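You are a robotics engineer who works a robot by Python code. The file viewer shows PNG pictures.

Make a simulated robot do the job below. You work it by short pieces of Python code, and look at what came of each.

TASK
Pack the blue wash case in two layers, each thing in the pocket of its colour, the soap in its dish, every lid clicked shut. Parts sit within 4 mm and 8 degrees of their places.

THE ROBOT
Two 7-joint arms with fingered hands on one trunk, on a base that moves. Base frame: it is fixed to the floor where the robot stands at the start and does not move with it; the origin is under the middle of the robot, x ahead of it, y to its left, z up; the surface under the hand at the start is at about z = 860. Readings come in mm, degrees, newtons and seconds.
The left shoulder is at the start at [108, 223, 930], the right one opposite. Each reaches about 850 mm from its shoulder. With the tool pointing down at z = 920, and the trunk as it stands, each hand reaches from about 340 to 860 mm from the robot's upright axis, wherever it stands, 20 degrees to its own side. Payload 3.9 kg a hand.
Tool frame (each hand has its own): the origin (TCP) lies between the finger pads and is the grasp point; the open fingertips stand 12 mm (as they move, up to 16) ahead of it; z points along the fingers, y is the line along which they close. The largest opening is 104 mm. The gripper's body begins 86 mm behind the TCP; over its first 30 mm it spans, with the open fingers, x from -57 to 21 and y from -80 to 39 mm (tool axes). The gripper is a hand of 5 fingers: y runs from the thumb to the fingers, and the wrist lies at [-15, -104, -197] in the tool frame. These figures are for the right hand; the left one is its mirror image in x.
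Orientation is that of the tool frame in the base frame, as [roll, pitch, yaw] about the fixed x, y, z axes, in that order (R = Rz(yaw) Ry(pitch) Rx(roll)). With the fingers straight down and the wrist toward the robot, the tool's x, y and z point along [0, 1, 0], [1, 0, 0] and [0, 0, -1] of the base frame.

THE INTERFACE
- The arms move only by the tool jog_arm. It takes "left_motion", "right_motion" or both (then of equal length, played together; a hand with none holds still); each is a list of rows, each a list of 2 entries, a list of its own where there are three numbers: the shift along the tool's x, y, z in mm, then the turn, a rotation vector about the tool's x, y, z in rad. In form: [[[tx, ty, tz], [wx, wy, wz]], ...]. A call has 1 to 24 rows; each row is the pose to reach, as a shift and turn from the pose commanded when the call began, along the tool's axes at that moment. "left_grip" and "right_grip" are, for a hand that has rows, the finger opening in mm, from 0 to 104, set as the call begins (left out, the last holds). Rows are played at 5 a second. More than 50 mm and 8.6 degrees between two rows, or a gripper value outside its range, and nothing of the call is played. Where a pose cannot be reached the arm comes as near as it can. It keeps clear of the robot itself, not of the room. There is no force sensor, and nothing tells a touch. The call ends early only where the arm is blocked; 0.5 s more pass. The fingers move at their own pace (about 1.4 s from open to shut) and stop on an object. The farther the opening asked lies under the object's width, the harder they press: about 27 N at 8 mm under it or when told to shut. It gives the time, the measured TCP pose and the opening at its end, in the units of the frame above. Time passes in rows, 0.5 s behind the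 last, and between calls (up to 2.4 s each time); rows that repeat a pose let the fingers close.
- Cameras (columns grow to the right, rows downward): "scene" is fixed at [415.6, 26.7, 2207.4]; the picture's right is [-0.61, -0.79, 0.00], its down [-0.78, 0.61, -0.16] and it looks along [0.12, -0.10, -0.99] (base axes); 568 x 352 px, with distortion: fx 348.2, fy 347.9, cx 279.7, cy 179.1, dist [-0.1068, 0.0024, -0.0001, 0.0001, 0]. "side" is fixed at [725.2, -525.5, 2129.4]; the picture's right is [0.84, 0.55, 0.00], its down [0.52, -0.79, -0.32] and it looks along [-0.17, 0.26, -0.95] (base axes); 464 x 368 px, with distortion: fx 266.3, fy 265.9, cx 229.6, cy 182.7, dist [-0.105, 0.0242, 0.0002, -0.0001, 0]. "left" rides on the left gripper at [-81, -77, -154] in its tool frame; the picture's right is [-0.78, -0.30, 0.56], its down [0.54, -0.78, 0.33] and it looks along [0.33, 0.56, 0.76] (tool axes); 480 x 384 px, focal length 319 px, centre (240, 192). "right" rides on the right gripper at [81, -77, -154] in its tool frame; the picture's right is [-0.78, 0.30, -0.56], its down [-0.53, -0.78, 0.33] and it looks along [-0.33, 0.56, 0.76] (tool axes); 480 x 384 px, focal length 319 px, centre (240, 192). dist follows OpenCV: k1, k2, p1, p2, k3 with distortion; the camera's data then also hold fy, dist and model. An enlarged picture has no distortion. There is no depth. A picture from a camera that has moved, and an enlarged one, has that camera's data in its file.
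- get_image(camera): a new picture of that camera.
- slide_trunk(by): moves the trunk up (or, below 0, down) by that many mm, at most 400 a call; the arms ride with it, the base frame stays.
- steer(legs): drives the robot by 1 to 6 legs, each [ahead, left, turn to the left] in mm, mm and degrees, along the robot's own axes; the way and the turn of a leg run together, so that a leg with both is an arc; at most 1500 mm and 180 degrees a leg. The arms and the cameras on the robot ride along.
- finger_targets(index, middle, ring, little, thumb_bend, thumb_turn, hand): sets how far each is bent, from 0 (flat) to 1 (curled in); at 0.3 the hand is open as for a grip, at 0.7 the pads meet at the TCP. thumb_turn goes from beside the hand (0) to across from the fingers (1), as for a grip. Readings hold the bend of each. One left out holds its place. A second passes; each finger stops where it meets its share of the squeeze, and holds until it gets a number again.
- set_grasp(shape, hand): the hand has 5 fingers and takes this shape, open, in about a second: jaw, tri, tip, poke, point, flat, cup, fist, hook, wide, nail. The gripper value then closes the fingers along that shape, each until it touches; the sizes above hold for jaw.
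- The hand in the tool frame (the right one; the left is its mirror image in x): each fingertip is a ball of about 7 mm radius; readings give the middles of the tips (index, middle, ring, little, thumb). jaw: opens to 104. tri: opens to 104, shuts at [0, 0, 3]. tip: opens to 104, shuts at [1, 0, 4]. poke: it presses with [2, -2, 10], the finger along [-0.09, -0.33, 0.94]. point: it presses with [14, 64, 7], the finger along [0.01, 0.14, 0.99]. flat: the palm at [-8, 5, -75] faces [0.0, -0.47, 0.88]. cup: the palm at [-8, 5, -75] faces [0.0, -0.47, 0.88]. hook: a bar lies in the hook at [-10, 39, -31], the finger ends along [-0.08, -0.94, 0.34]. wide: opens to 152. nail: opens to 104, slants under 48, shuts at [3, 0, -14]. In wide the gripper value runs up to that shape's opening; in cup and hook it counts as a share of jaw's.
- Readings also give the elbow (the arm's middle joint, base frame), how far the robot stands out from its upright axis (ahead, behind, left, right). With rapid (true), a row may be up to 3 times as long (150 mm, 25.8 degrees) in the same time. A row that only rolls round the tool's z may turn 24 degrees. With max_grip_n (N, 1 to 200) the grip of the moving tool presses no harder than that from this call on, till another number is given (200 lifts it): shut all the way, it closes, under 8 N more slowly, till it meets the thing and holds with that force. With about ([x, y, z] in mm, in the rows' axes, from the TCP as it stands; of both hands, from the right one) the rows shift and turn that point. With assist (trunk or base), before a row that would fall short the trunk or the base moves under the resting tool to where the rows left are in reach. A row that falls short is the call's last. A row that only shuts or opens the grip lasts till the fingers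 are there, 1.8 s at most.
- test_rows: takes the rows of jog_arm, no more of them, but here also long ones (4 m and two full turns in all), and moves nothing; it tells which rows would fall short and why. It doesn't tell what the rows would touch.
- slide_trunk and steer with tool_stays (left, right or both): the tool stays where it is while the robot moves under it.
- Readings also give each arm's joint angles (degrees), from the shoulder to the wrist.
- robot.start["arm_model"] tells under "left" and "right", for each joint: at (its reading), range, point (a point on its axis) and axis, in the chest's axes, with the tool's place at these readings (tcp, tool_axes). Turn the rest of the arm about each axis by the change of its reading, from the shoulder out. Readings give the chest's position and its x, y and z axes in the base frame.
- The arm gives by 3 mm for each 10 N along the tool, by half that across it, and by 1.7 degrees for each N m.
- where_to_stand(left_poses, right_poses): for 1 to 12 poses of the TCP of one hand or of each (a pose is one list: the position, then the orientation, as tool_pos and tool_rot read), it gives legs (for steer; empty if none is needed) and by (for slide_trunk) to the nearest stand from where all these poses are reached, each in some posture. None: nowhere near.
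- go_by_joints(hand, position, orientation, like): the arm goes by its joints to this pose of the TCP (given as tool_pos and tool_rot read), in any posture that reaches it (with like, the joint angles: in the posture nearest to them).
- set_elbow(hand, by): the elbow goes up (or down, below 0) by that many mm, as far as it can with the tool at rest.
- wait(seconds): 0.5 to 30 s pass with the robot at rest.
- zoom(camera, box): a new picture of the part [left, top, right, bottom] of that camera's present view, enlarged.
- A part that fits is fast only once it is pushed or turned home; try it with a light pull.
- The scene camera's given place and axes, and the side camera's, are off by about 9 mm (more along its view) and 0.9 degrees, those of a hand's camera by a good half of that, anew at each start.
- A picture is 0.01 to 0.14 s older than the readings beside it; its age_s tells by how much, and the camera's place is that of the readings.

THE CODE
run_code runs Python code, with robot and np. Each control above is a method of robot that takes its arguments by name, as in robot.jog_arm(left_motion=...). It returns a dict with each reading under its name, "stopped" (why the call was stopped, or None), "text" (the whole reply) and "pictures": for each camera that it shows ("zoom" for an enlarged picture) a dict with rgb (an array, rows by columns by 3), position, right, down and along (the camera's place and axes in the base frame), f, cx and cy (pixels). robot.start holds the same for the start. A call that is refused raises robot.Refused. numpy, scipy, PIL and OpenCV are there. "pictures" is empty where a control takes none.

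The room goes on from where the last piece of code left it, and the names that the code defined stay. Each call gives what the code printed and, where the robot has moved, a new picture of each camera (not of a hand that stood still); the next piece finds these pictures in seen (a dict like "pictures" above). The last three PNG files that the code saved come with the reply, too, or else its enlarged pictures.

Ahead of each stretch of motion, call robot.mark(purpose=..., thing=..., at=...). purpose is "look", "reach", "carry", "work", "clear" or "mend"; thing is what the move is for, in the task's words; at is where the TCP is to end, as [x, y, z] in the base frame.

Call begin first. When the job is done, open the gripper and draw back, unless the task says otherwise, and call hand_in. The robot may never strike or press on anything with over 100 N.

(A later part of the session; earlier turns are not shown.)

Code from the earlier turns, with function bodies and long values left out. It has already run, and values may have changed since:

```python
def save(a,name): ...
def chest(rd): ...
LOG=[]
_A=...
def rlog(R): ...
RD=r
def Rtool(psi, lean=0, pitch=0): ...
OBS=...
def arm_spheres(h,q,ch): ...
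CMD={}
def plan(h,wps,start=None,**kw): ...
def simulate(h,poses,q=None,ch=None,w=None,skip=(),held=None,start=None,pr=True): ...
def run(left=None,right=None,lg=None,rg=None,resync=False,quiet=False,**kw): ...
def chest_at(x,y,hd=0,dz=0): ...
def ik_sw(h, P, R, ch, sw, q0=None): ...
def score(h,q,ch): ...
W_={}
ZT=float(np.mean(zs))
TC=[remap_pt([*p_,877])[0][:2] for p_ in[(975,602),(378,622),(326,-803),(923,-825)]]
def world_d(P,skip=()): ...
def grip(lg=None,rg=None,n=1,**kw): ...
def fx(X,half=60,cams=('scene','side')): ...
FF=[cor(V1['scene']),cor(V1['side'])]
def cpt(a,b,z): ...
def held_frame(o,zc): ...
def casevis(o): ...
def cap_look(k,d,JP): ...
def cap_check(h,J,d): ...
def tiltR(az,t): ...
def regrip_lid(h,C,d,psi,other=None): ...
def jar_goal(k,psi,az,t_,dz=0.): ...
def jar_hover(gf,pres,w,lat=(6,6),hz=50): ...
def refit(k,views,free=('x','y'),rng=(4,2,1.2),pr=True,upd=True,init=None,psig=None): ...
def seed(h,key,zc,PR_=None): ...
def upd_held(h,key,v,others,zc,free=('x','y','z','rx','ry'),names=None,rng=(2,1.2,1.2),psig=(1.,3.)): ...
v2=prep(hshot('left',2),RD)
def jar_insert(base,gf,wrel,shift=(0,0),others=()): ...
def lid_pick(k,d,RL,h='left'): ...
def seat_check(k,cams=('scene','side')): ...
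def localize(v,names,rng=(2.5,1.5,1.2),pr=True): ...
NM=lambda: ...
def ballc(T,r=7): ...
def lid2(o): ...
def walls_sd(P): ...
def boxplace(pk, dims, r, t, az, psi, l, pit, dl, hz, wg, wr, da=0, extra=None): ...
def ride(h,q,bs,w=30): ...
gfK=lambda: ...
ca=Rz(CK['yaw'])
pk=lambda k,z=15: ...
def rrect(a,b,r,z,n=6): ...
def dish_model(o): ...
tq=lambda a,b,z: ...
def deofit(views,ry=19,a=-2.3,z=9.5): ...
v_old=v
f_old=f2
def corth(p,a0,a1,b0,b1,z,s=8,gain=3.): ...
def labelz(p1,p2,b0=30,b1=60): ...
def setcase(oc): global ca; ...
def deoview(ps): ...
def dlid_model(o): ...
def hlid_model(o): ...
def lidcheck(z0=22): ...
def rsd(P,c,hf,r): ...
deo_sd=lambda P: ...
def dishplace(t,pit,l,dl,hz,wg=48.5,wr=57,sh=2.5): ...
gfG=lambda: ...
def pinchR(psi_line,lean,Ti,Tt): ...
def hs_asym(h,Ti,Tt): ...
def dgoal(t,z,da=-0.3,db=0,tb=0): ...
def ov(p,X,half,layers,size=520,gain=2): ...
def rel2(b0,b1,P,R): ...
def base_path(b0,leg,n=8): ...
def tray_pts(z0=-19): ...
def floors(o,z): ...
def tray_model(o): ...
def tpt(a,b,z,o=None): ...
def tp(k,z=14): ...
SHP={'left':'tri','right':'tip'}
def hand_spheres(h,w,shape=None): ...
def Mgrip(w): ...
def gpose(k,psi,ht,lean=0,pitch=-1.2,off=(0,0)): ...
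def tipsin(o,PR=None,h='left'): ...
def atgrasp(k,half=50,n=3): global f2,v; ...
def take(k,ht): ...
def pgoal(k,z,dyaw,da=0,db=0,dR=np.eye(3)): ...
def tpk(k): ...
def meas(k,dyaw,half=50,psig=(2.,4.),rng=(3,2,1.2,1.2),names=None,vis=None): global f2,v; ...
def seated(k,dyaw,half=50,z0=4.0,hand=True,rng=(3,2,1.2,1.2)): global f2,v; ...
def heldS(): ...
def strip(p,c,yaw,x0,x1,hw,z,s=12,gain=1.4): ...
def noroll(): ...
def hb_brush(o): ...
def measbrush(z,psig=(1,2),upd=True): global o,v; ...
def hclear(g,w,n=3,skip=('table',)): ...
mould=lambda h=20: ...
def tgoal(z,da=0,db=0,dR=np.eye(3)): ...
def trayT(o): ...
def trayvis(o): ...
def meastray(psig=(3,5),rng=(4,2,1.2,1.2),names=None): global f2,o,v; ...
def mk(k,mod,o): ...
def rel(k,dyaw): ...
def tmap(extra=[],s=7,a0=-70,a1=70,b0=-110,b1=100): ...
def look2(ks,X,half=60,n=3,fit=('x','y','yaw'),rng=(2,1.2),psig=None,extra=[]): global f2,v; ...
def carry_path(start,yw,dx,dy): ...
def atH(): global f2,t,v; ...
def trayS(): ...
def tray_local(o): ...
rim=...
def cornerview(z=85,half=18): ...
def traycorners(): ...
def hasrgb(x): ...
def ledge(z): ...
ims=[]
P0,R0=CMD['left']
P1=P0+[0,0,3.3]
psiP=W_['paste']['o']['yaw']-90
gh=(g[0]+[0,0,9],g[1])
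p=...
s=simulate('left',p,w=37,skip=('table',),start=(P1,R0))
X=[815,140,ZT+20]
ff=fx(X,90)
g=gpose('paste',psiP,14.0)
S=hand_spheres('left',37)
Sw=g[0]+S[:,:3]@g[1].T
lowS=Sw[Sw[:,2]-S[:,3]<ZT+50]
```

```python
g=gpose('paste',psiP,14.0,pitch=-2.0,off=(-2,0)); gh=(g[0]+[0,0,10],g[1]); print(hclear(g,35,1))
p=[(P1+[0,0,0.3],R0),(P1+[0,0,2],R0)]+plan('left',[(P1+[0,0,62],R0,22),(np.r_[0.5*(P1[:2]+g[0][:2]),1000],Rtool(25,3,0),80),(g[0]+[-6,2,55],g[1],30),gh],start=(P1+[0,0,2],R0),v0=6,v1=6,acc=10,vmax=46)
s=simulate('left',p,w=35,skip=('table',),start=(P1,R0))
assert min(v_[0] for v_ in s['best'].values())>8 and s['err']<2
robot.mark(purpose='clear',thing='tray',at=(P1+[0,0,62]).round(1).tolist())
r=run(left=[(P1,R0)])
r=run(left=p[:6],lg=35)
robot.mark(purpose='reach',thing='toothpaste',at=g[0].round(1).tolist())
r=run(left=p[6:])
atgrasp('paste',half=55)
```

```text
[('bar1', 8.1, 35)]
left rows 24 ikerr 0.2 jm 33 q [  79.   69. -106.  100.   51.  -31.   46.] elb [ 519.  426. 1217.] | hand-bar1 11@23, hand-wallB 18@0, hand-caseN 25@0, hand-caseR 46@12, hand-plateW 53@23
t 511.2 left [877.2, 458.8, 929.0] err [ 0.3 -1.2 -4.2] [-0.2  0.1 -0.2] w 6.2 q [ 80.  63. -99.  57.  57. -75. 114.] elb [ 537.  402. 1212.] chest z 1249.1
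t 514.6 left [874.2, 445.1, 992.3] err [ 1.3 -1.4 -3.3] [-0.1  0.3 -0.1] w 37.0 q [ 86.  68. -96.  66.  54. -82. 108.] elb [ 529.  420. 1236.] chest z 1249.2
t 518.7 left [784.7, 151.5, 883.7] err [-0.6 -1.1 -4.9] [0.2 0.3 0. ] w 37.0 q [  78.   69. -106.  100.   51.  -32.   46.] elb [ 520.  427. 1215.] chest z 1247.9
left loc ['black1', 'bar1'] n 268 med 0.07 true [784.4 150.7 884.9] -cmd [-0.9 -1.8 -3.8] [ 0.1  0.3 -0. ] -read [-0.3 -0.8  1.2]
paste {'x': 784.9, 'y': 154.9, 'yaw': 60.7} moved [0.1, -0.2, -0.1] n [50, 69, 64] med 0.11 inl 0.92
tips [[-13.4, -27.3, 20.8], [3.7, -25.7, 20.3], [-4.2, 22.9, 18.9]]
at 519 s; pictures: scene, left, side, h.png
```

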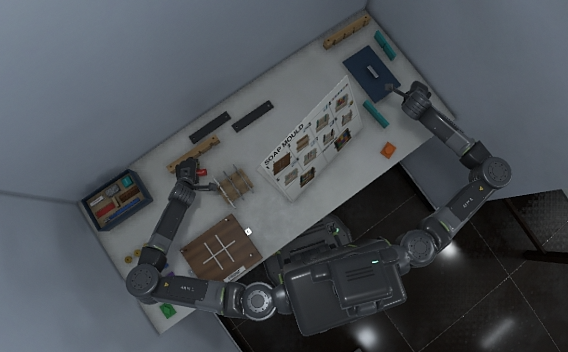

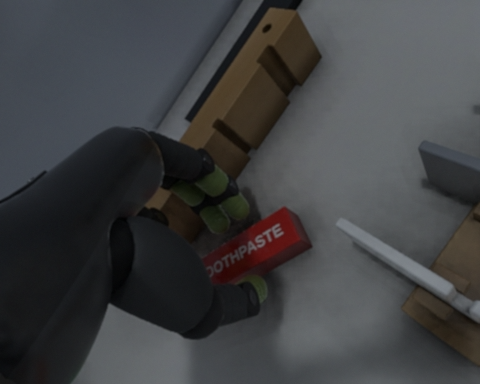

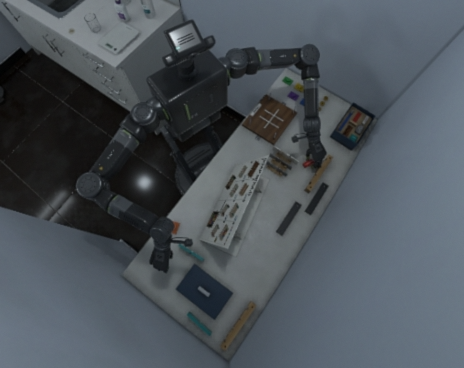

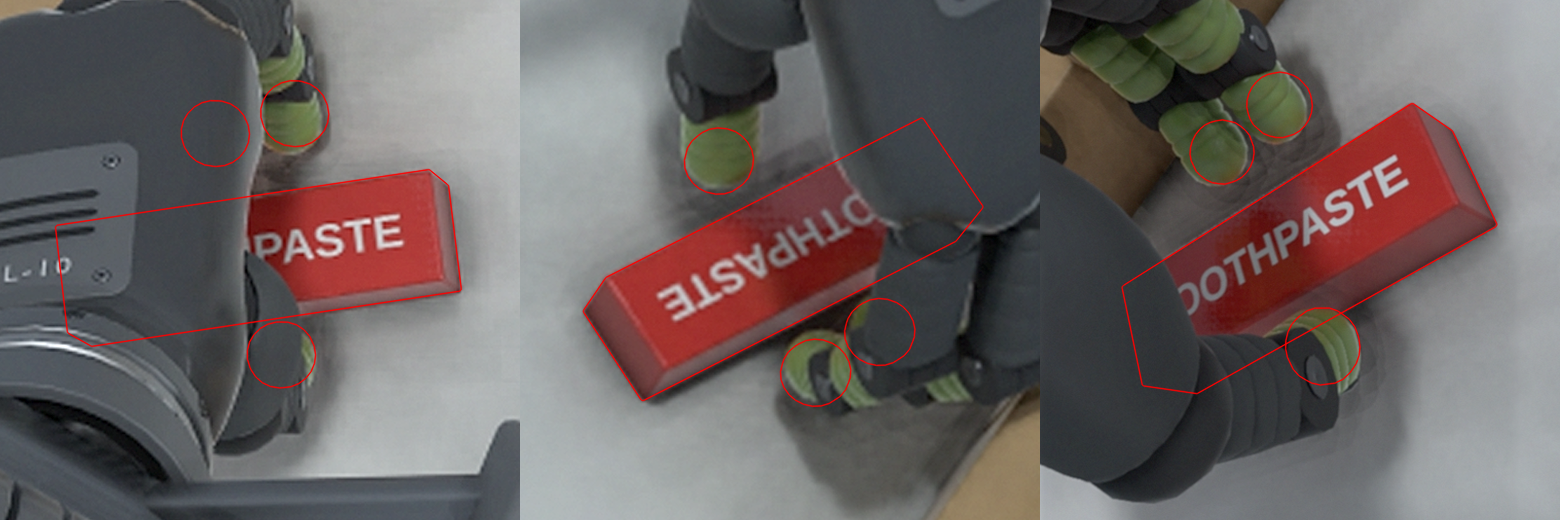

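```python
fT2=fx(cpt(0,0,55),125)
def casehull_vis():
    # hide what the case walls hide
    def f(p,X,ci):
        C=np.array(p['position'],float); zr=ZT+80; s=(zr-X[:,2])/(C[2]-X[:,2]); Q=(X+(C-X)*s[:,None]-cpt(0,0,0))@ca
        return (X[:,2]>zr)|((abs(Q[:,0])<65)&(abs(Q[:,1])<105.2))
    return f
trayvis0=W_['tray']['vis']
W_['tray']['vis']=lambda o:(lambda p,X,ci,a=trayvis0(o),b=casehull_vis(): a(p,X,ci)&b(p,X,ci))
o=refit('tray',fT2,free=('x','y','z','rx','ry','yaw'),rng=(2,1.2,1.0),psig=(3,5)); c_,R_=held_frame(o,20)
print('in case',((c_-cpt(0,0,0))@ca).round(1),np.degrees(rlog(ca.T@R_)).round(1)); traycorners()
save(np.hstack([ov(p_,cpt(0,0,55),125,[(tray_model(o),(255,0,0))],850,1.9) for p_ in fT2]),'h.png')
```

```text
tray {'x': 881.5, 'y': 459.4, 'z': 905.4, 'rx': 0.2, 'ry': -0.2, 'yaw': -4.4} moved [-0.3, -0.4, 0.0, -0.1, -0.2, 0.2] n [578, 500] med 0.10 inl 0.91
in case [-0.5 -0.3 44.3] [ 0.2 -0.2 -0.6]
corners [[65.1, 103.5, 44.9], [62.9, -105.5, 44.1], [-66.1, -104.1, 43.7], [-63.9, 104.9, 44.5]]
at 519 s; pictures: h.png
```

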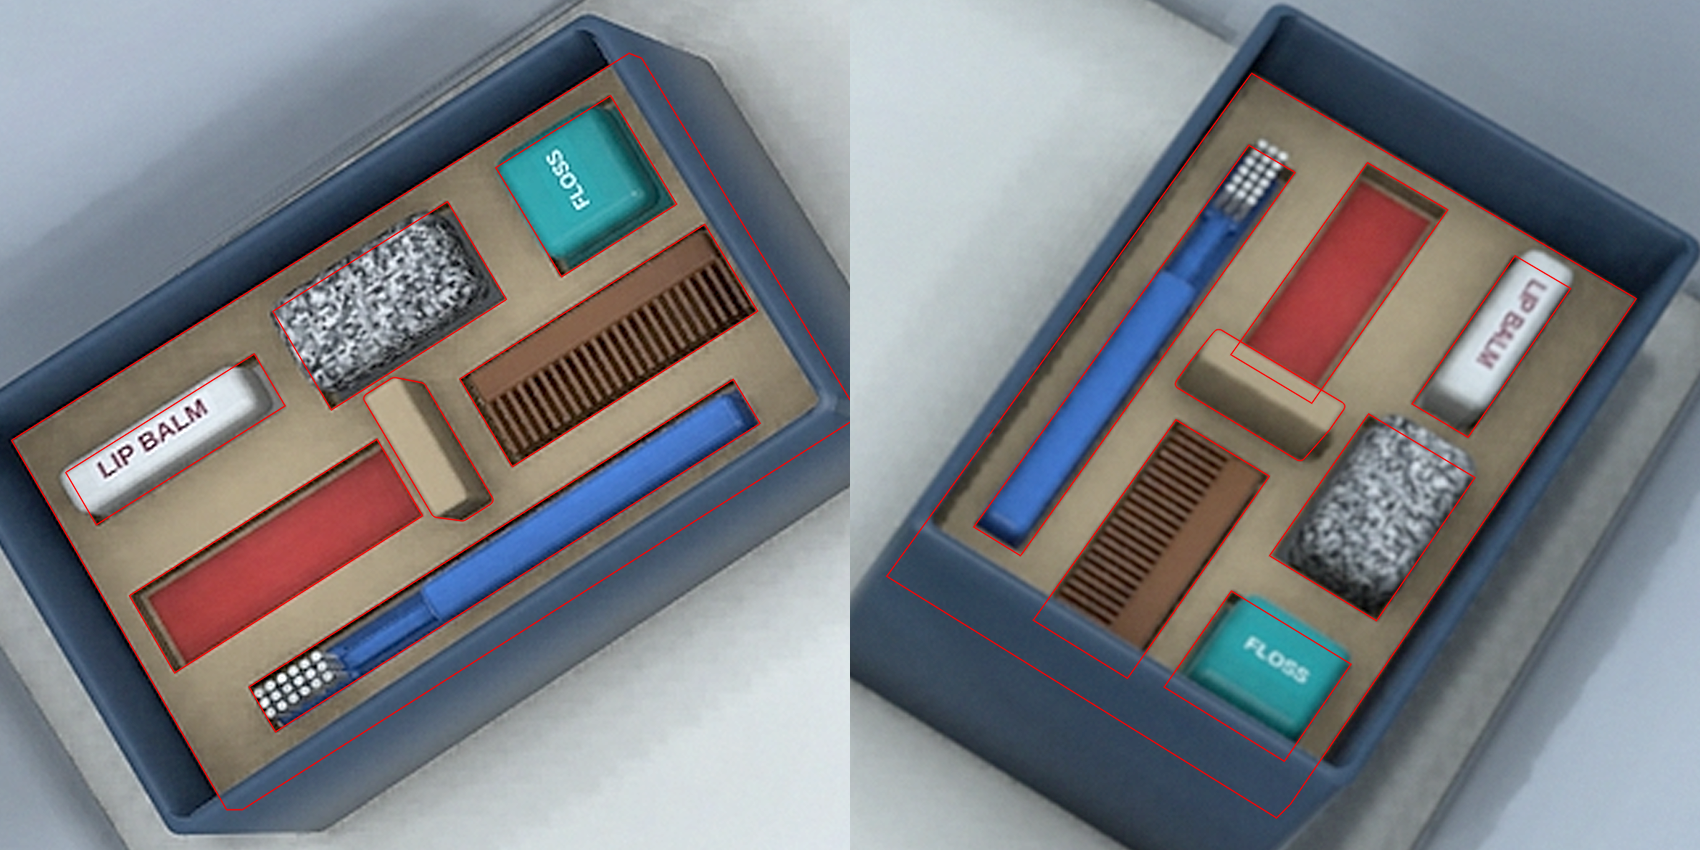

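```python
g=gpose('paste',psiP,13.8,pitch=-0.5,off=(-1.5,0)); print(hclear(g,35,1), (g[0]-CMD['left'][0]).round(1))
r=run(left=plan('left',[g],v0=3,v1=2,acc=2,vmax=4))
r=grip(lg=0,max_grip_n=8)
print(RD['left_fingertips'])
atgrasp('paste',half=55)
```

```text
[('bar1', 6.9, 36)] [ 1.4  2.  -6.5]
t 519.7 left [784.8, 151.9, 878.7] err [-1.  -0.8  0.3] [-0.1 -0.3  0. ] w 37.0 q [  81.   68. -110.   99.   52.  -31.   46.] elb [ 524.  422. 1218.] chest z 1244.5
t 521.0 left [784.6, 152.2, 878.7] err [-1.2 -0.5  0.3] [-0.1 -0.3  0. ] w 23.5 q [  81.   68. -110.   99.   52.  -31.   46.] elb [ 525.  422. 1218.] chest z 1244.5
[[-8.5, 17.0, 3.8], [8.1, 17.6, 3.7], [24.8, -7.9, -56.8], [35.5, -8.2, -62.1], [-0.2, -19.4, 1.9]]
left loc ['black1', 'bar1'] n 259 med 0.09 true [785.7 152.7 878.8] -cmd [-0.1 -0.   0.4] [-0.1 -0.3  0.1] -read [1.1 0.5 0.1]
paste {'x': 785.3, 'y': 154.7, 'yaw': 61.1} moved [0.4, -0.2, 0.4] n [47, 56, 60] med 0.11 inl 0.92
tips [[-10.2, -18.3, 14.1], [6.4, -19.0, 14.3], [-1.7, 18.1, 15.5]]
at 521 s; pictures: scene, left, side, h.png
```

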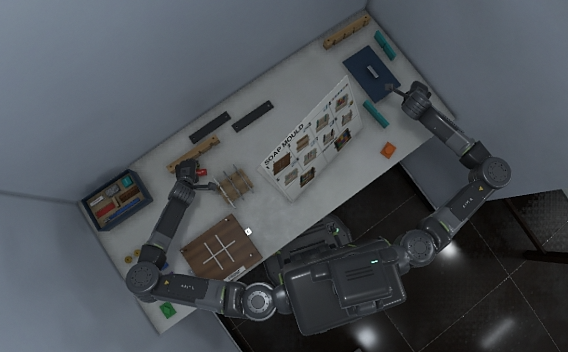

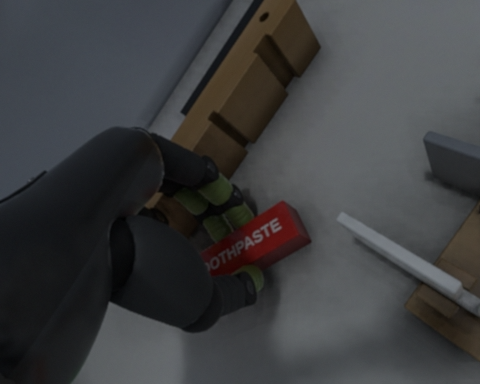

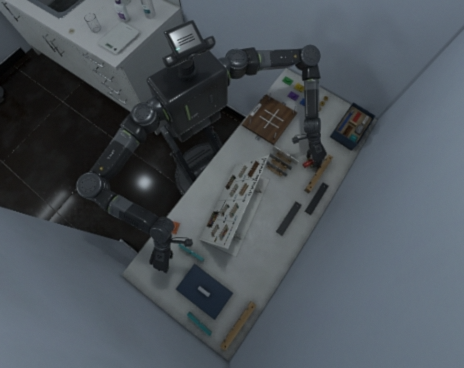

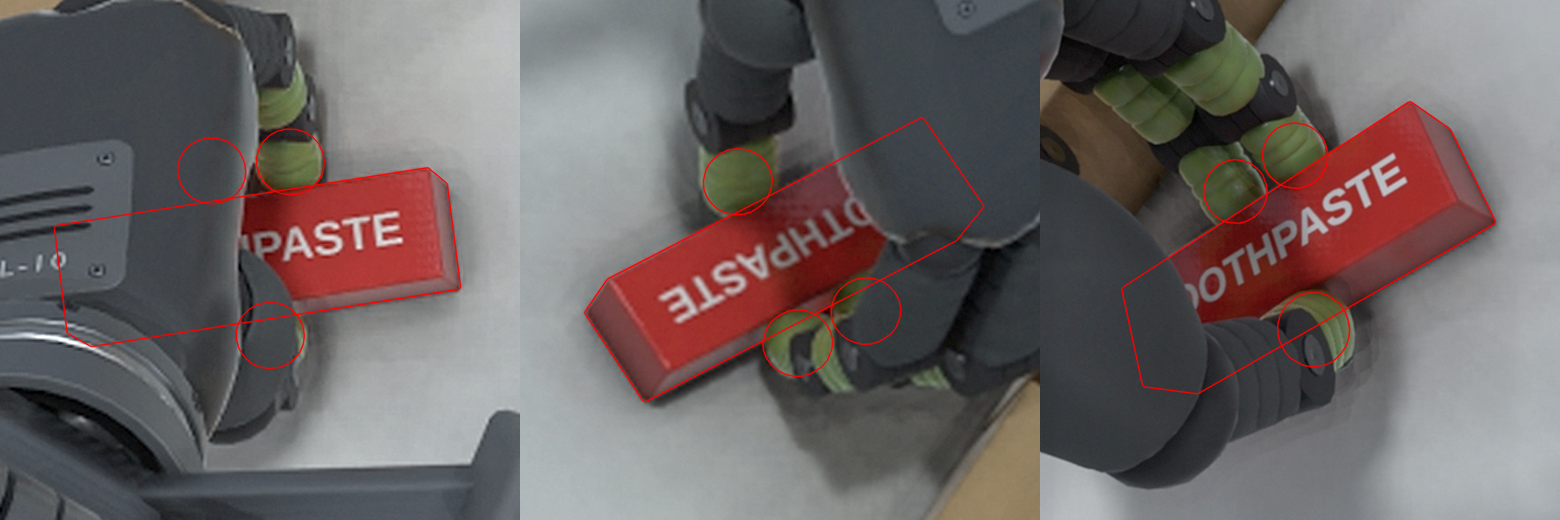

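```python
take('paste',14.5); w0=RD['left_gripper_width']
P0,R0=CMD['left']; gH=pgoal('paste',15,90); gA=pgoal('paste',62,90)
p=plan('left',[(P0+[-4,2,62],R0,25),(np.r_[P0[:2]*0.55+gA[0][:2]*0.45,gA[0][2]+3],gA[1],70),(gA[0],gA[1],22),gH],v0=5,v1=5,acc=9,vmax=42)
s=simulate('left',p,w=24,held=heldS(),skip=('table',))
print(hclear(pgoal('paste',4,90),31,4))
assert min(v_[0] for v_ in s['best'].values())>7 and s['err']<2
robot.mark(purpose='carry',thing='toothpaste',at=pgoal('paste',4,90)[0].round(1).tolist())
r=run(left=p)
print(RD['left_fingertips'])
meas('paste',90,half=55)
```

```text
left rows 17 ikerr 0.1 jm 37 q [  80.   75. -103.   43.  125.  -38.  -31.] elb [ 497.  447. 1221.] | hand-caseL 10@14, hand-bar1 11@0, hand-caseN 23@16, hand-caseR 24@7, hand-plateW 27@2
[('caseN', 16.3, 17), ('caseL', 25.4, 46), ('caseF', 30.7, 35), ('wallL', 30.9, 85)]
t 525.1 left [881.8, 514.3, 937.1] err [ 3.2 -0.2 -0.9] [ 0.1  0.3 -0.3] w 21.3 q [  77.   74. -100.   40.  124.  -38.  -32.] elb [ 498.  444. 1220.] chest z 1248.0
[[-7.9, 16.5, 3.9], [8.7, 15.7, 4.2], [25.6, -5.9, -64.5], [37.1, -5.5, -70.4], [-0.2, -19.2, 2.7]]
left loc ['case'] n 464 med 0.29 true [881.  514.6 937. ] -cmd [ 2.4  0.  -1. ] [ 0.   0.3 -0.2] -read [-0.8  0.3 -0.1]
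hb {'x': 880.1, 'y': 516.1, 'z': 919.3, 'rx': 2.9, 'ry': 1.9, 'yaw': 86.3} moved [-0.1, -0.1, 0.0, 2.8, 1.7, 0.9] n [40, 90, 60] med 0.18 inl 0.85
held in tool [ 2.1 -1.8 17.6] was [ 1.6 -1.3 17.7]
off [ 1.8  0.8 14. ] rot [2.7 2.1 0.7] tips [[11.8, 47.0, 27.9], [11.2, 63.6, 27.6], [-23.8, 54.9, 28.8]]
at 525 s; pictures: scene, left, side, h.png
```

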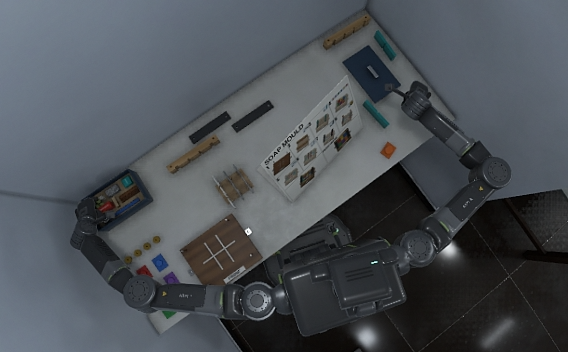

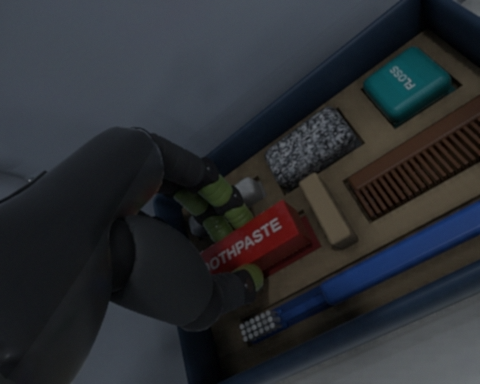

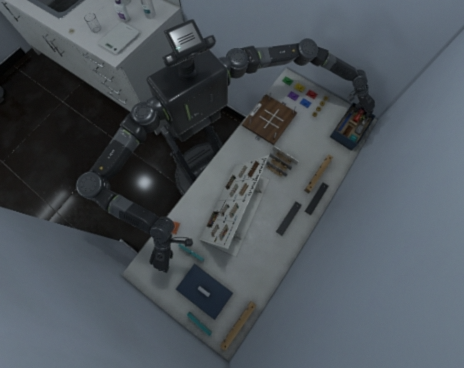

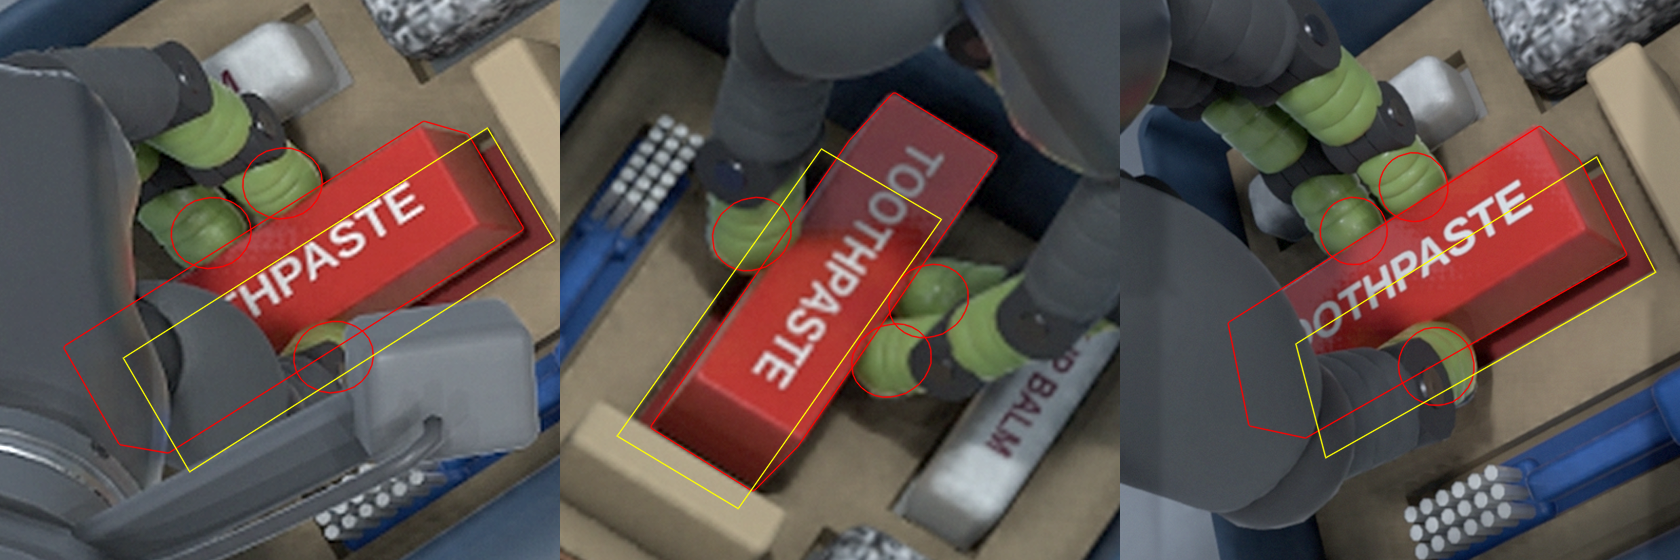

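```python
r=run(left=plan('left',[pgoal('paste',10.8,90)],v0=3,v1=2,acc=3,vmax=8))
meas('paste',90,half=55,rng=(2,1.2,1.2))
```

```text
t 526.4 left [878.1, 514.6, 935.1] err [-0.5 -0.2  1.2] [-0.1  0.   0. ] w 21.3 q [ 73.  75. -96.  40. 131. -38. -37.] elb [ 495.  448. 1216.] chest z 1248.0
left loc ['case'] n 455 med 0.24 true [878.  515.6 935.3] -cmd [-0.6  0.8  1.3] [-0.  -0.   0.1] -read [-0.1  1.   0.2]
hb {'x': 877.3, 'y': 517.1, 'z': 916.9, 'rx': -0.9, 'ry': 0.2, 'yaw': 85.8} moved [0.2, 0.1, -0.6, -0.9, 0.2, 0.1] n [55, 94, 60] med 0.19 inl 0.97
held in tool [ 2.  -1.7 18.2] was [ 2.1 -1.8 17.6]
off [-0.6  0.7 11.6] rot [-0.9  0.1  0.2] tips [[8.7, 47.5, 27.2], [8.2, 64.1, 26.1], [-26.8, 55.8, 26.3]]
at 526 s; pictures: scene, side, h.png
```

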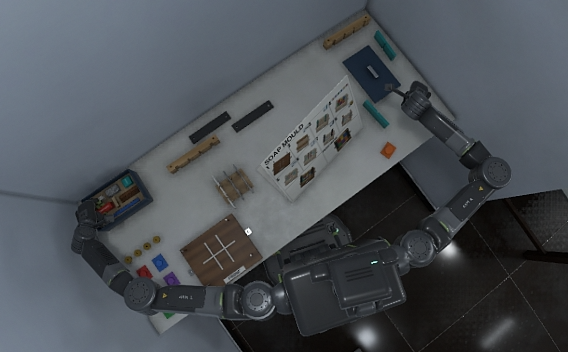

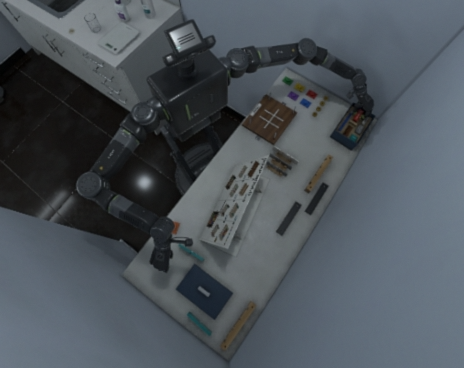

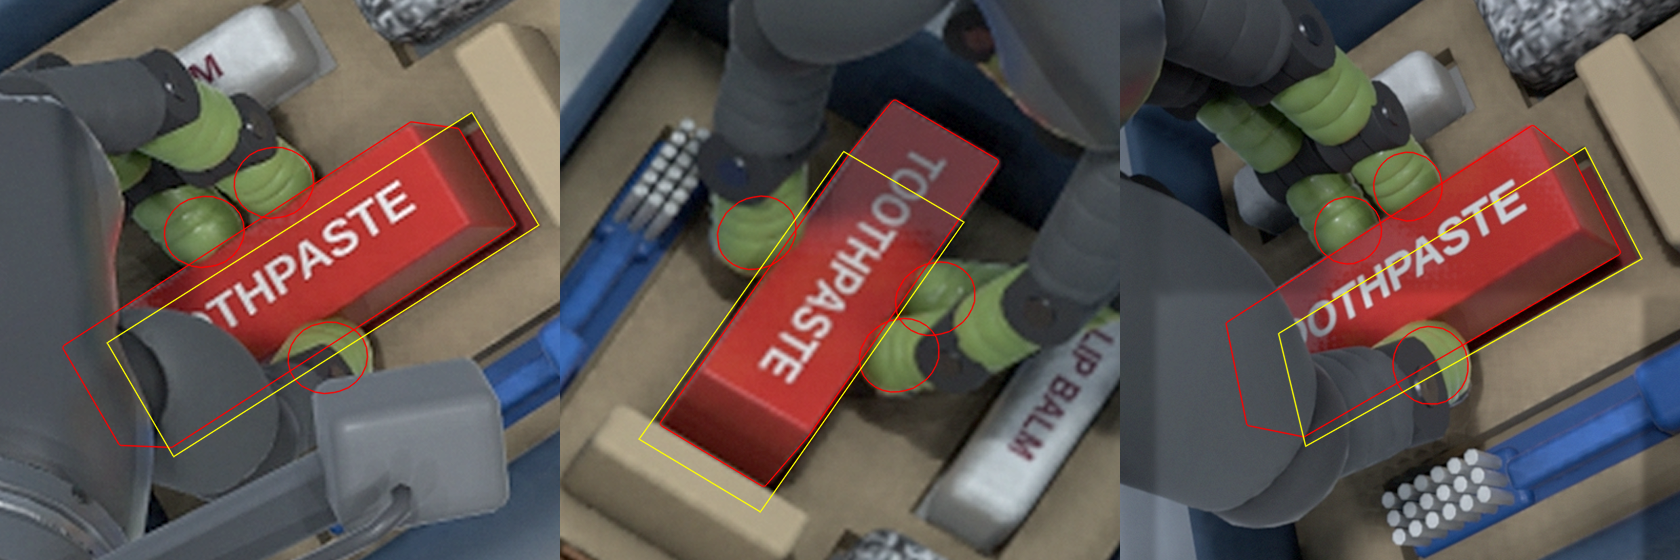

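```python
r=run(left=[pgoal('paste',z,90) for z in(9.8,7.4,5.2,3.8)])
meas('paste',90,half=55,rng=(2,1.2,1.2),vis=lambda o:(lambda p,X,ci:X[:,2]>W_['tray']['o']['z']+9.5))
```

```text
t 527.5 left [878.3, 513.6, 926.1] err [-0.1 -1.  -1.4] [-0.2 -0.4 -0.2] w 21.3 q [ 72.  74. -96.  40. 132. -36. -38.] elb [ 495.  445. 1212.] chest z 1248.0
left loc ['case'] n 391 med 0.27 true [878.4 513.6 927.3] -cmd [-0.  -1.1 -0.2] [-0.2 -0.4 -0.2] -read [ 0.1 -0.   1.2]
hb {'x': 877.8, 'y': 516.7, 'z': 909.5, 'rx': 0.5, 'ry': -0.8, 'yaw': 85.6} moved [0.1, 1.6, 0.5, 0.6, -0.4, 0.1] n [34, 55, 31] med 0.22 inl 0.91
held in tool [ 3.7 -1.7 17.7] was [ 2.  -1.7 18.2]
off [0.2 0.7 4.1] rot [ 0.5 -0.7 -0.1] tips [[9.3, 45.4, 19.3], [8.9, 62.0, 18.4], [-26.2, 54.0, 18.2]]
at 528 s; pictures: scene, left, side, h.png
```

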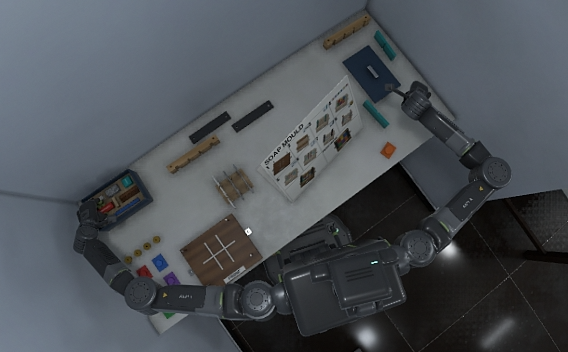

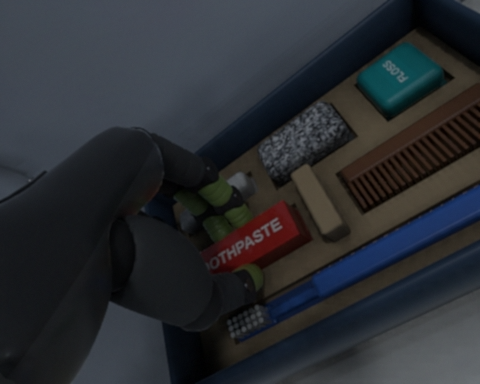

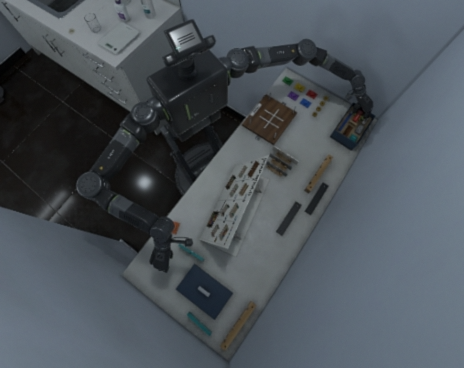

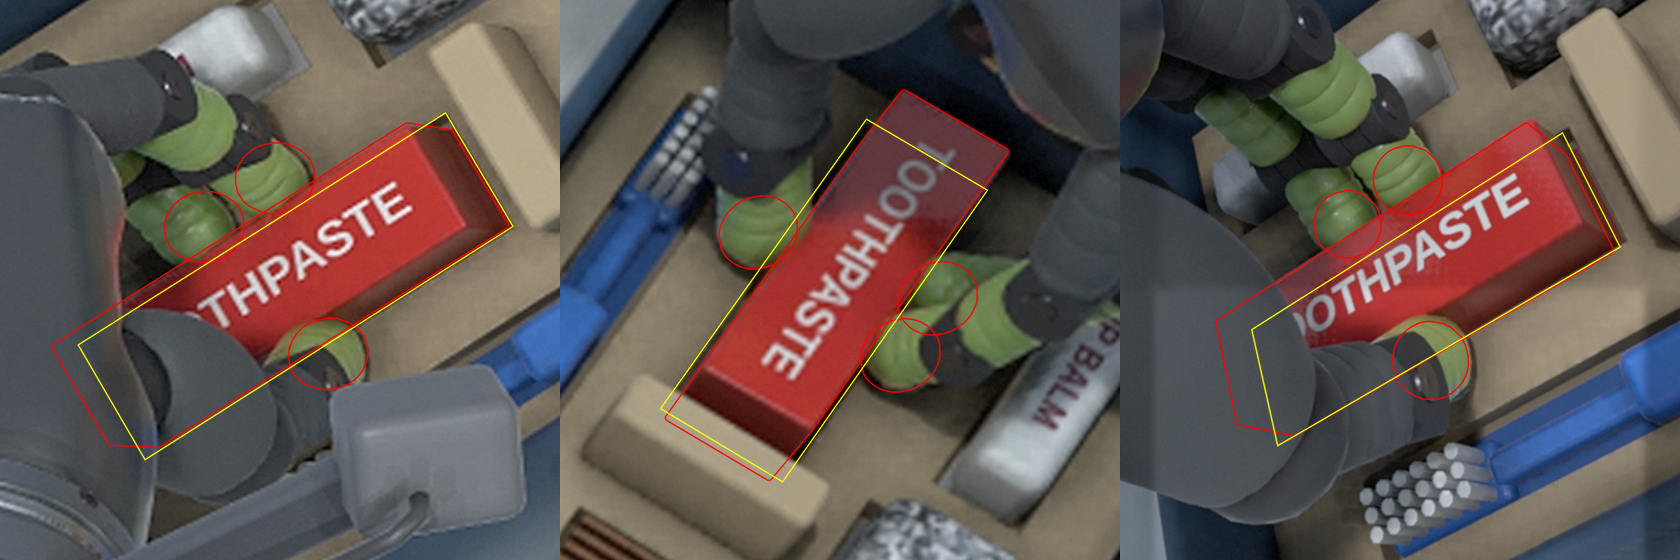

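```python
Lo=W_['clid']['o']; XL=np.array([Lo['x'],Lo['y'],ZT+20]); SHP['right']='tri'
import itertools,time
t0=time.time(); res=[]
for bx,by,bh_ in itertools.product((150,220,270),(-480,-400,-320,-250),(-30,-45,-60,-75)):
    ch=chest_at(bx,by,bh_,7)
    for psi,lean in[(-92.5,0),(-92.5,-15),(-92.5,15)]:
        R=Rtool(psi,lean,0); P=XL-R@Mgrip(0)
        for sw in(10,30,50):
            q=ik_sw('left',P,R,ch,sw,q0=[79,69,-106,80,60,-20,-10])
            if q is None: continue
            m,c,k=score('left',q,ch); res.append((min(m,c),round(m),round(c),k,bx,by,bh_,psi,lean,sw,q.round().tolist()))
res.sort(key=lambda x:-x[0]); print(time.time()-t0)
for x in res[:25]: print(x[1:])
print(_A['left'][5].tolist(),_A['right'][5].tolist())
```

```text
2.4326539039611816
(42, 31, 'board', 270, -320, -75, -92.5, 15, 10, [59.0, 73.0, -86.0, 102.0, 83.0, -28.0, 14.0])
(31, 30, 'board', 220, -480, -75, -92.5, 15, 30, [59.0, 98.0, -98.0, 113.0, 116.0, -18.0, -28.0])
(41, 29, 'board', 270, -400, -60, -92.5, 15, 10, [69.0, 64.0, -96.0, 103.0, 87.0, -30.0, 6.0])
(53, 28, 'board', 270, -250, -75, -92.5, 15, 10, [69.0, 62.0, -94.0, 89.0, 90.0, -29.0, 10.0])
(46, 28, 'board', 270, -320, -60, -92.5, 15, 10, [75.0, 51.0, -101.0, 89.0, 94.0, -29.0, 4.0])
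(30, 27, 'board', 270, -400, -75, -92.5, 15, 10, [-2.0, 81.0, -26.0, 114.0, 78.0, -30.0, 11.0])
(31, 27, 'board', 270, -480, -60, -92.5, 15, 10, [47.0, 77.0, -76.0, 113.0, 85.0, -31.0, 1.0])
(23, 32, 'board', 270, -250, -60, -92.5, 15, 30, [89.0, 35.0, -124.0, 73.0, 129.0, -21.0, -15.0])
(46, 23, 'board', 270, -250, -60, -92.5, 15, 10, [77.0, 39.0, -101.0, 73.0, 104.0, -32.0, -4.0])
(22, 44, 'board', 270, -480, -75, -92.5, 15, 30, [54.0, 98.0, -96.0, 122.0, 84.0, -14.0, 5.0])
(22, 51, 'board', 270, -480, -75, -92.5, 15, 50, [-15.0, 104.0, -37.0, 122.0, -49.0, -1.0, 146.0])
(22, 23, 'board', 270, -320, -45, -92.5, 15, 30, [90.0, 23.0, -125.0, 72.0, 137.0, -23.0, -26.0])
(21, 23, 'board', 220, -320, -60, -92.5, 15, 30, [91.0, 47.0, -126.0, 80.0, 135.0, -22.0, -27.0])
(20, 34, 'board', 270, -400, -45, -92.5, 15, 30, [92.0, 37.0, -127.0, 89.0, 124.0, -19.0, -18.0])
(20, 29, 'board', 220, -250, -75, -92.5, 15, 30, [92.0, 59.0, -127.0, 80.0, 132.0, -20.0, -22.0])
(19, 40, 'board', 270, -320, -60, -92.5, 15, 30, [93.0, 46.0, -128.0, 89.0, 115.0, -16.0, -5.0])
(50, 19, 'board', 220, -320, -75, -92.5, 15, 10, [54.0, 74.0, -78.0, 94.0, 98.0, -31.0, -5.0])
(20, 18, 'board', 270, -480, -30, -92.5, 15, 30, [92.0, 29.0, -127.0, 88.0, 137.0, -23.0, -36.0])
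(44, 18, 'board', 270, -400, -45, -92.5, 15, 10, [77.0, 42.0, -103.0, 89.0, 100.0, -31.0, -6.0])
(17, 43, 'board', 270, -250, -75, -92.5, 15, 30, [94.0, 57.0, -130.0, 89.0, 110.0, -15.0, 3.0])
(21, 17, 'board', 220, -480, -75, -92.5, 0, 50, [-18.0, 108.0, -36.0, 123.0, -14.0, -13.0, 104.0])
(42, 17, 'board', 270, -480, -45, -92.5, 15, 10, [74.0, 56.0, -101.0, 102.0, 96.0, -32.0, -7.0])
(16, 36, 'board', 270, -480, -45, -92.5, 15, 30, [95.0, 50.0, -131.0, 102.0, 117.0, -17.0, -17.0])
(16, 29, 'board', 220, -400, -60, -92.5, 15, 30, [95.0, 59.0, -131.0, 94.0, 128.0, -19.0, -26.0])
(18, 16, 'board', 220, -480, -45, -92.5, 15, 30, [94.0, 50.0, -129.0, 92.0, 136.0, -23.0, -38.0])
[[-66.0, 170.0], [-23.0, 147.0], [-147.0, 147.0], [2.0, 144.0], [-164.0, 164.0], [-115.0, 115.0], [-172.0, 172.0]] [[-66.0, 170.0], [-23.0, 147.0], [-147.0, 147.0], [2.0, 144.0], [-164.0, 164.0], [-115.0, 115.0], [-172.0, 172.0]]
at 528 s; pictures: none, as the robot has not moved
```

```python
XC=cpt(0,0,74+20); t0=time.time(); res=[]
for bx,by,bh_ in itertools.product((220,270),(120,180,240,300),(0,10,20,30,45)):
    ch=chest_at(bx,by,bh_,7)
    for psi,lean in[(-3.8,0),(-3.8,-10),(-3.8,-20)]:
        R=Rtool(psi,lean,0); P=XC-R@Mgrip(0)
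        for sw in(10,35):
            q=ik_sw('right',P,R,ch,sw,q0=[80,40,-95,70,-100,40,0])
            if q is None: continue
            m,c,k=score('right',q,ch); res.append((min(m,c),round(m),round(c),k,bx,by,bh_,psi,lean,sw,q.round().tolist()))
res.sort(key=lambda x:-x[0]); print(time.time()-t0,len(res))
for ln in(0,-10,-20):
    for x in [x for x in res if x[8]==ln][:14]: print(x[1:])
S,W=arm_spheres('left',np.array(RD['left_joint angles']),chest(RD)); print(W.round(0)); print(TC)
```

```text
1.8942170143127441 142
(41, 119, 'wallL', 220, 180, 45, -3.8, 0, 10, [86.0, 23.0, -101.0, 53.0, -123.0, 73.0, -91.0])
(39, 119, 'wallL', 220, 300, 30, -3.8, 0, 10, [86.0, 22.0, -102.0, 63.0, -125.0, 70.0, -94.0])
(38, 119, 'wallL', 220, 240, 45, -3.8, 0, 10, [87.0, 35.0, -102.0, 70.0, -126.0, 75.0, -87.0])
(37, 119, 'wallL', 270, 300, 30, -3.8, 0, 10, [88.0, 24.0, -103.0, 76.0, -127.0, 76.0, -85.0])
(36, 119, 'wallL', 220, 300, 45, -3.8, 0, 10, [87.0, 46.0, -103.0, 82.0, -128.0, 75.0, -85.0])
(36, 118, 'board', 270, 180, 45, -3.8, 0, 10, [87.0, 25.0, -102.0, 66.0, -125.0, 79.0, -82.0])
(36, 119, 'wallL', 270, 240, 30, -3.8, 0, 10, [87.0, 13.0, -103.0, 61.0, -125.0, 75.0, -88.0])
(35, 98, 'board', 270, 120, 45, -3.8, 0, 10, [85.0, 12.0, -102.0, 46.0, -122.0, 76.0, -89.0])
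(35, 119, 'wallL', 270, 240, 45, -3.8, 0, 10, [88.0, 36.0, -103.0, 81.0, -127.0, 80.0, -78.0])
(34, 119, 'wallL', 270, 300, 45, -3.8, 0, 10, [88.0, 47.0, -104.0, 93.0, -129.0, 81.0, -77.0])
(32, 119, 'wallL', 270, 300, 20, -3.8, 0, 10, [87.0, 9.0, -103.0, 63.0, -125.0, 72.0, -92.0])
(32, 119, 'wallL', 220, 240, 30, -3.8, 0, 10, [85.0, 9.0, -102.0, 45.0, -122.0, 68.0, -99.0])
(27, 119, 'wallL', 220, 300, 20, -3.8, 0, 10, [85.0, 4.0, -102.0, 45.0, -121.0, 65.0, -103.0])
(22, 119, 'wallL', 270, 180, 30, -3.8, 0, 10, [85.0, -1.0, -102.0, 40.0, -121.0, 71.0, -95.0])
(40, 102, 'board', 220, 120, 45, -3.8, -10, 10, [84.0, 17.0, -101.0, 44.0, -122.0, 63.0, -88.0])
(39, 132, 'board', 220, 240, 30, -3.8, -10, 10, [86.0, 16.0, -102.0, 56.0, -124.0, 62.0, -89.0])
(38, 83, 'board', 270, 120, 45, -3.8, -10, 10, [86.0, 20.0, -102.0, 59.0, -126.0, 70.0, -77.0])
(38, 114, 'board', 220, 180, 45, -3.8, -10, 10, [86.0, 30.0, -102.0, 64.0, -126.0, 66.0, -81.0])
(37, 143, 'board', 220, 300, 30, -3.8, -10, 10, [86.0, 28.0, -103.0, 70.0, -127.0, 62.0, -86.0])
(37, 135, 'board', 270, 300, 20, -3.8, -10, 10, [87.0, 16.0, -103.0, 71.0, -127.0, 64.0, -83.0])
(36, 119, 'board', 270, 240, 30, -3.8, -10, 10, [87.0, 20.0, -103.0, 71.0, -128.0, 68.0, -79.0])
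(35, 103, 'board', 270, 180, 45, -3.8, -10, 10, [87.0, 32.0, -103.0, 76.0, -129.0, 72.0, -72.0])
(35, 133, 'board', 220, 240, 45, -3.8, -10, 10, [86.0, 41.0, -103.0, 78.0, -129.0, 67.0, -78.0])
(34, 149, 'wallB', 220, 300, 20, -3.8, -10, 10, [86.0, 11.0, -102.0, 55.0, -122.0, 58.0, -94.0])
(34, 138, 'board', 270, 300, 30, -3.8, -10, 10, [87.0, 30.0, -104.0, 83.0, -130.0, 68.0, -77.0])
(33, 147, 'board', 220, 300, 45, -3.8, -10, 10, [87.0, 52.0, -103.0, 88.0, -131.0, 67.0, -77.0])
(33, 127, 'board', 270, 240, 45, -3.8, -10, 10, [87.0, 42.0, -104.0, 88.0, -131.0, 73.0, -70.0])
(30, 102, 'board', 270, 180, 30, -3.8, -10, 10, [85.0, 7.0, -103.0, 54.0, -124.0, 66.0, -83.0])
(39, 122, 'board', 220, 300, 20, -3.8, -20, 10, [85.0, 18.0, -103.0, 63.0, -125.0, 50.0, -86.0])
(37, 84, 'board', 220, 120, 45, -3.8, -20, 10, [84.0, 24.0, -102.0, 56.0, -127.0, 57.0, -76.0])
(36, 108, 'board', 220, 240, 30, -3.8, -20, 10, [85.0, 23.0, -103.0, 65.0, -128.0, 54.0, -79.0])
(35, 86, 'board', 270, 180, 30, -3.8, -20, 10, [85.0, 14.0, -103.0, 64.0, -129.0, 58.0, -73.0])
(33, 118, 'board', 220, 300, 30, -3.8, -20, 10, [85.0, 33.0, -103.0, 76.0, -131.0, 54.0, -78.0])
(33, 101, 'board', 220, 180, 30, -3.8, -20, 10, [84.0, 10.0, -102.0, 48.0, -123.0, 52.0, -84.0])
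(33, 100, 'board', 270, 240, 20, -3.8, -20, 10, [85.0, 10.0, -104.0, 65.0, -129.0, 55.0, -77.0])
(33, 98, 'board', 220, 180, 45, -3.8, -20, 10, [85.0, 36.0, -102.0, 72.0, -131.0, 59.0, -71.0])
(33, 70, 'board', 270, 120, 45, -3.8, -20, 10, [85.0, 26.0, -103.0, 68.0, -131.0, 63.0, -66.0])
(32, 113, 'board', 270, 300, 20, -3.8, -20, 10, [86.0, 21.0, -104.0, 77.0, -132.0, 56.0, -75.0])
(31, 103, 'board', 270, 240, 30, -3.8, -20, 10, [86.0, 25.0, -104.0, 78.0, -133.0, 60.0, -69.0])
(30, 112, 'board', 220, 240, 45, -3.8, -20, 10, [85.0, 47.0, -103.0, 83.0, -134.0, 59.0, -69.0])
(30, 118, 'board', 270, 300, 10, -3.8, -20, 10, [85.0, 7.0, -104.0, 64.0, -127.0, 51.0, -83.0])
(29, 90, 'board', 270, 180, 45, -3.8, -20, 10, [86.0, 37.0, -104.0, 83.0, -135.0, 65.0, -62.0])
[[ 271.  127. 1248.]
 [ 295.  192. 1248.]
 [ 351.  272. 1239.]
 [ 497.  448. 1211.]
 [ 581.  492. 1185.]
 [ 768.  547. 1119.]
 [ 803.  542. 1077.]]
[array([989.1, 619.2]), array([375. , 640.6]), array([ 319. , -825.2]), array([ 933.3, -848.6])]
at 528 s; pictures: none, as the robot has not moved
```

```python
print(sorted({tuple(np.round(np.array(r_['robot x, y, heading'])/5)*5) for r_ in LOG if 'robot x, y, heading' in r_}))
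res=[]
for bx,by,bh_ in itertools.product((210,235,260),(0,-40,-80,-120),(-10,-20,-30)):
    ch=chest_at(bx,by,bh_,7); R=Rtool(-92.5,0,0); P=XL-R@Mgrip(0)
    q=ik_sw('right',P,R,ch,10,q0=[80,60,-95,60,-120,40,-90])
    if q is None: continue
    m,c,k=score('right',q,ch); res.append((round(m),round(c),k,bx,by,bh_,q.round().tolist()))
for x in res: print(x)
R=Rtool(-92.5,0,0); P=XL-R@Mgrip(0); S=hand_spheres('right',30); D=world_d(P+S[:,:3]@R.T,('table',)); print(sorted([(round((d-S[:,3]).min()),k) for k,d in D.items()])[:4])
print(robot.start['left_tool_pos'],robot.start['left_joint angles'],robot.start['stands out'])
```

```text
[(np.float64(0.0), np.float64(0.0), np.float64(0.0)), (np.float64(60.0), np.float64(-60.0), np.float64(-10.0)), (np.float64(65.0), np.float64(-60.0), np.float64(-10.0)), (np.float64(65.0), np.float64(-55.0), np.float64(-10.0)), (np.float64(200.0), np.float64(-15.0), np.float64(-20.0)), (np.float64(205.0), np.float64(-20.0), np.float64(-20.0)), (np.float64(205.0), np.float64(-15.0), np.float64(-20.0)), (np.float64(205.0), np.float64(-10.0), np.float64(-20.0)), (np.float64(250.0), np.float64(5.0), np.float64(-20.0)), (np.float64(255.0), np.float64(-170.0), np.float64(-35.0))]
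(32, 31, 'board', 210, 0, -10, [74.0, 40.0, -94.0, 34.0, -125.0, 68.0, -90.0])
(37, 38, 'board', 210, -40, -10, [74.0, 43.0, -95.0, 47.0, -127.0, 73.0, -81.0])
(16, 26, 'board', 210, -40, -20, [75.0, 18.0, -98.0, 18.0, -121.0, 66.0, -94.0])
(36, 38, 'board', 210, -80, -10, [75.0, 44.0, -96.0, 56.0, -128.0, 78.0, -74.0])
(35, 38, 'board', 210, -80, -20, [77.0, 24.0, -99.0, 37.0, -125.0, 73.0, -82.0])
(33, 38, 'board', 210, -120, -10, [76.0, 43.0, -98.0, 63.0, -128.0, 82.0, -68.0])
(37, 38, 'board', 210, -120, -20, [78.0, 25.0, -101.0, 47.0, -125.0, 78.0, -75.0])
(5, 28, 'board', 210, -120, -30, [75.0, -3.0, -99.0, 7.0, -123.0, 68.0, -94.0])
(37, 37, 'board', 235, 0, -10, [73.0, 47.0, -93.0, 47.0, -127.0, 70.0, -85.0])
(15, 21, 'board', 235, 0, -20, [75.0, 22.0, -96.0, 17.0, -121.0, 63.0, -98.0])
(36, 38, 'board', 235, -40, -10, [74.0, 49.0, -94.0, 57.0, -128.0, 75.0, -77.0])
(37, 37, 'board', 235, -40, -20, [76.0, 29.0, -98.0, 39.0, -125.0, 71.0, -85.0])
(35, 38, 'board', 235, -80, -10, [75.0, 49.0, -96.0, 65.0, -129.0, 79.0, -71.0])
(37, 38, 'board', 235, -80, -20, [77.0, 31.0, -99.0, 49.0, -127.0, 76.0, -77.0])
(20, 31, 'board', 235, -80, -30, [76.0, 8.0, -100.0, 22.0, -123.0, 69.0, -90.0])
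(32, 38, 'board', 235, -120, -10, [76.0, 48.0, -98.0, 71.0, -129.0, 83.0, -65.0])
(35, 38, 'board', 235, -120, -20, [78.0, 31.0, -101.0, 57.0, -126.0, 80.0, -70.0])
(35, 38, 'board', 235, -120, -30, [77.0, 12.0, -101.0, 37.0, -126.0, 75.0, -80.0])
(35, 38, 'board', 260, 0, -10, [72.0, 53.0, -92.0, 56.0, -129.0, 72.0, -81.0])
(36, 32, 'board', 260, 0, -20, [76.0, 33.0, -96.0, 38.0, -125.0, 68.0, -89.0])
(34, 38, 'board', 260, -40, -10, [73.0, 54.0, -94.0, 65.0, -130.0, 77.0, -75.0])
(37, 38, 'board', 260, -40, -20, [76.0, 36.0, -98.0, 50.0, -127.0, 73.0, -80.0])
(22, 28, 'board', 260, -40, -30, [76.0, 13.0, -100.0, 24.0, -122.0, 66.0, -92.0])
(34, 38, 'board', 260, -80, -10, [74.0, 54.0, -95.0, 72.0, -130.0, 81.0, -68.0])
(36, 38, 'board', 260, -80, -20, [77.0, 37.0, -99.0, 59.0, -128.0, 78.0, -74.0])
(38, 38, 'board', 260, -80, -30, [78.0, 18.0, -101.0, 40.0, -125.0, 73.0, -82.0])
(30, 38, 'board', 260, -120, -10, [75.0, 53.0, -97.0, 78.0, -130.0, 85.0, -62.0])
(34, 38, 'board', 260, -120, -20, [78.0, 36.0, -102.0, 66.0, -128.0, 81.0, -67.0])
(37, 38, 'board', 260, -120, -30, [78.0, 19.0, -101.0, 50.0, -127.0, 78.0, -75.0])
[(36, 'board'), (57, 'teal2'), (92, 'teal1'), (116, 'struts')]
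[548.9, 182.2, 1147.3] [146.5, 28.6, -62.7, 72.2, 80.4, -115.3, 41.4] [624.0, 452.0, 443.0, 502.0]
at 528 s; pictures: none, as the robot has not moved
```

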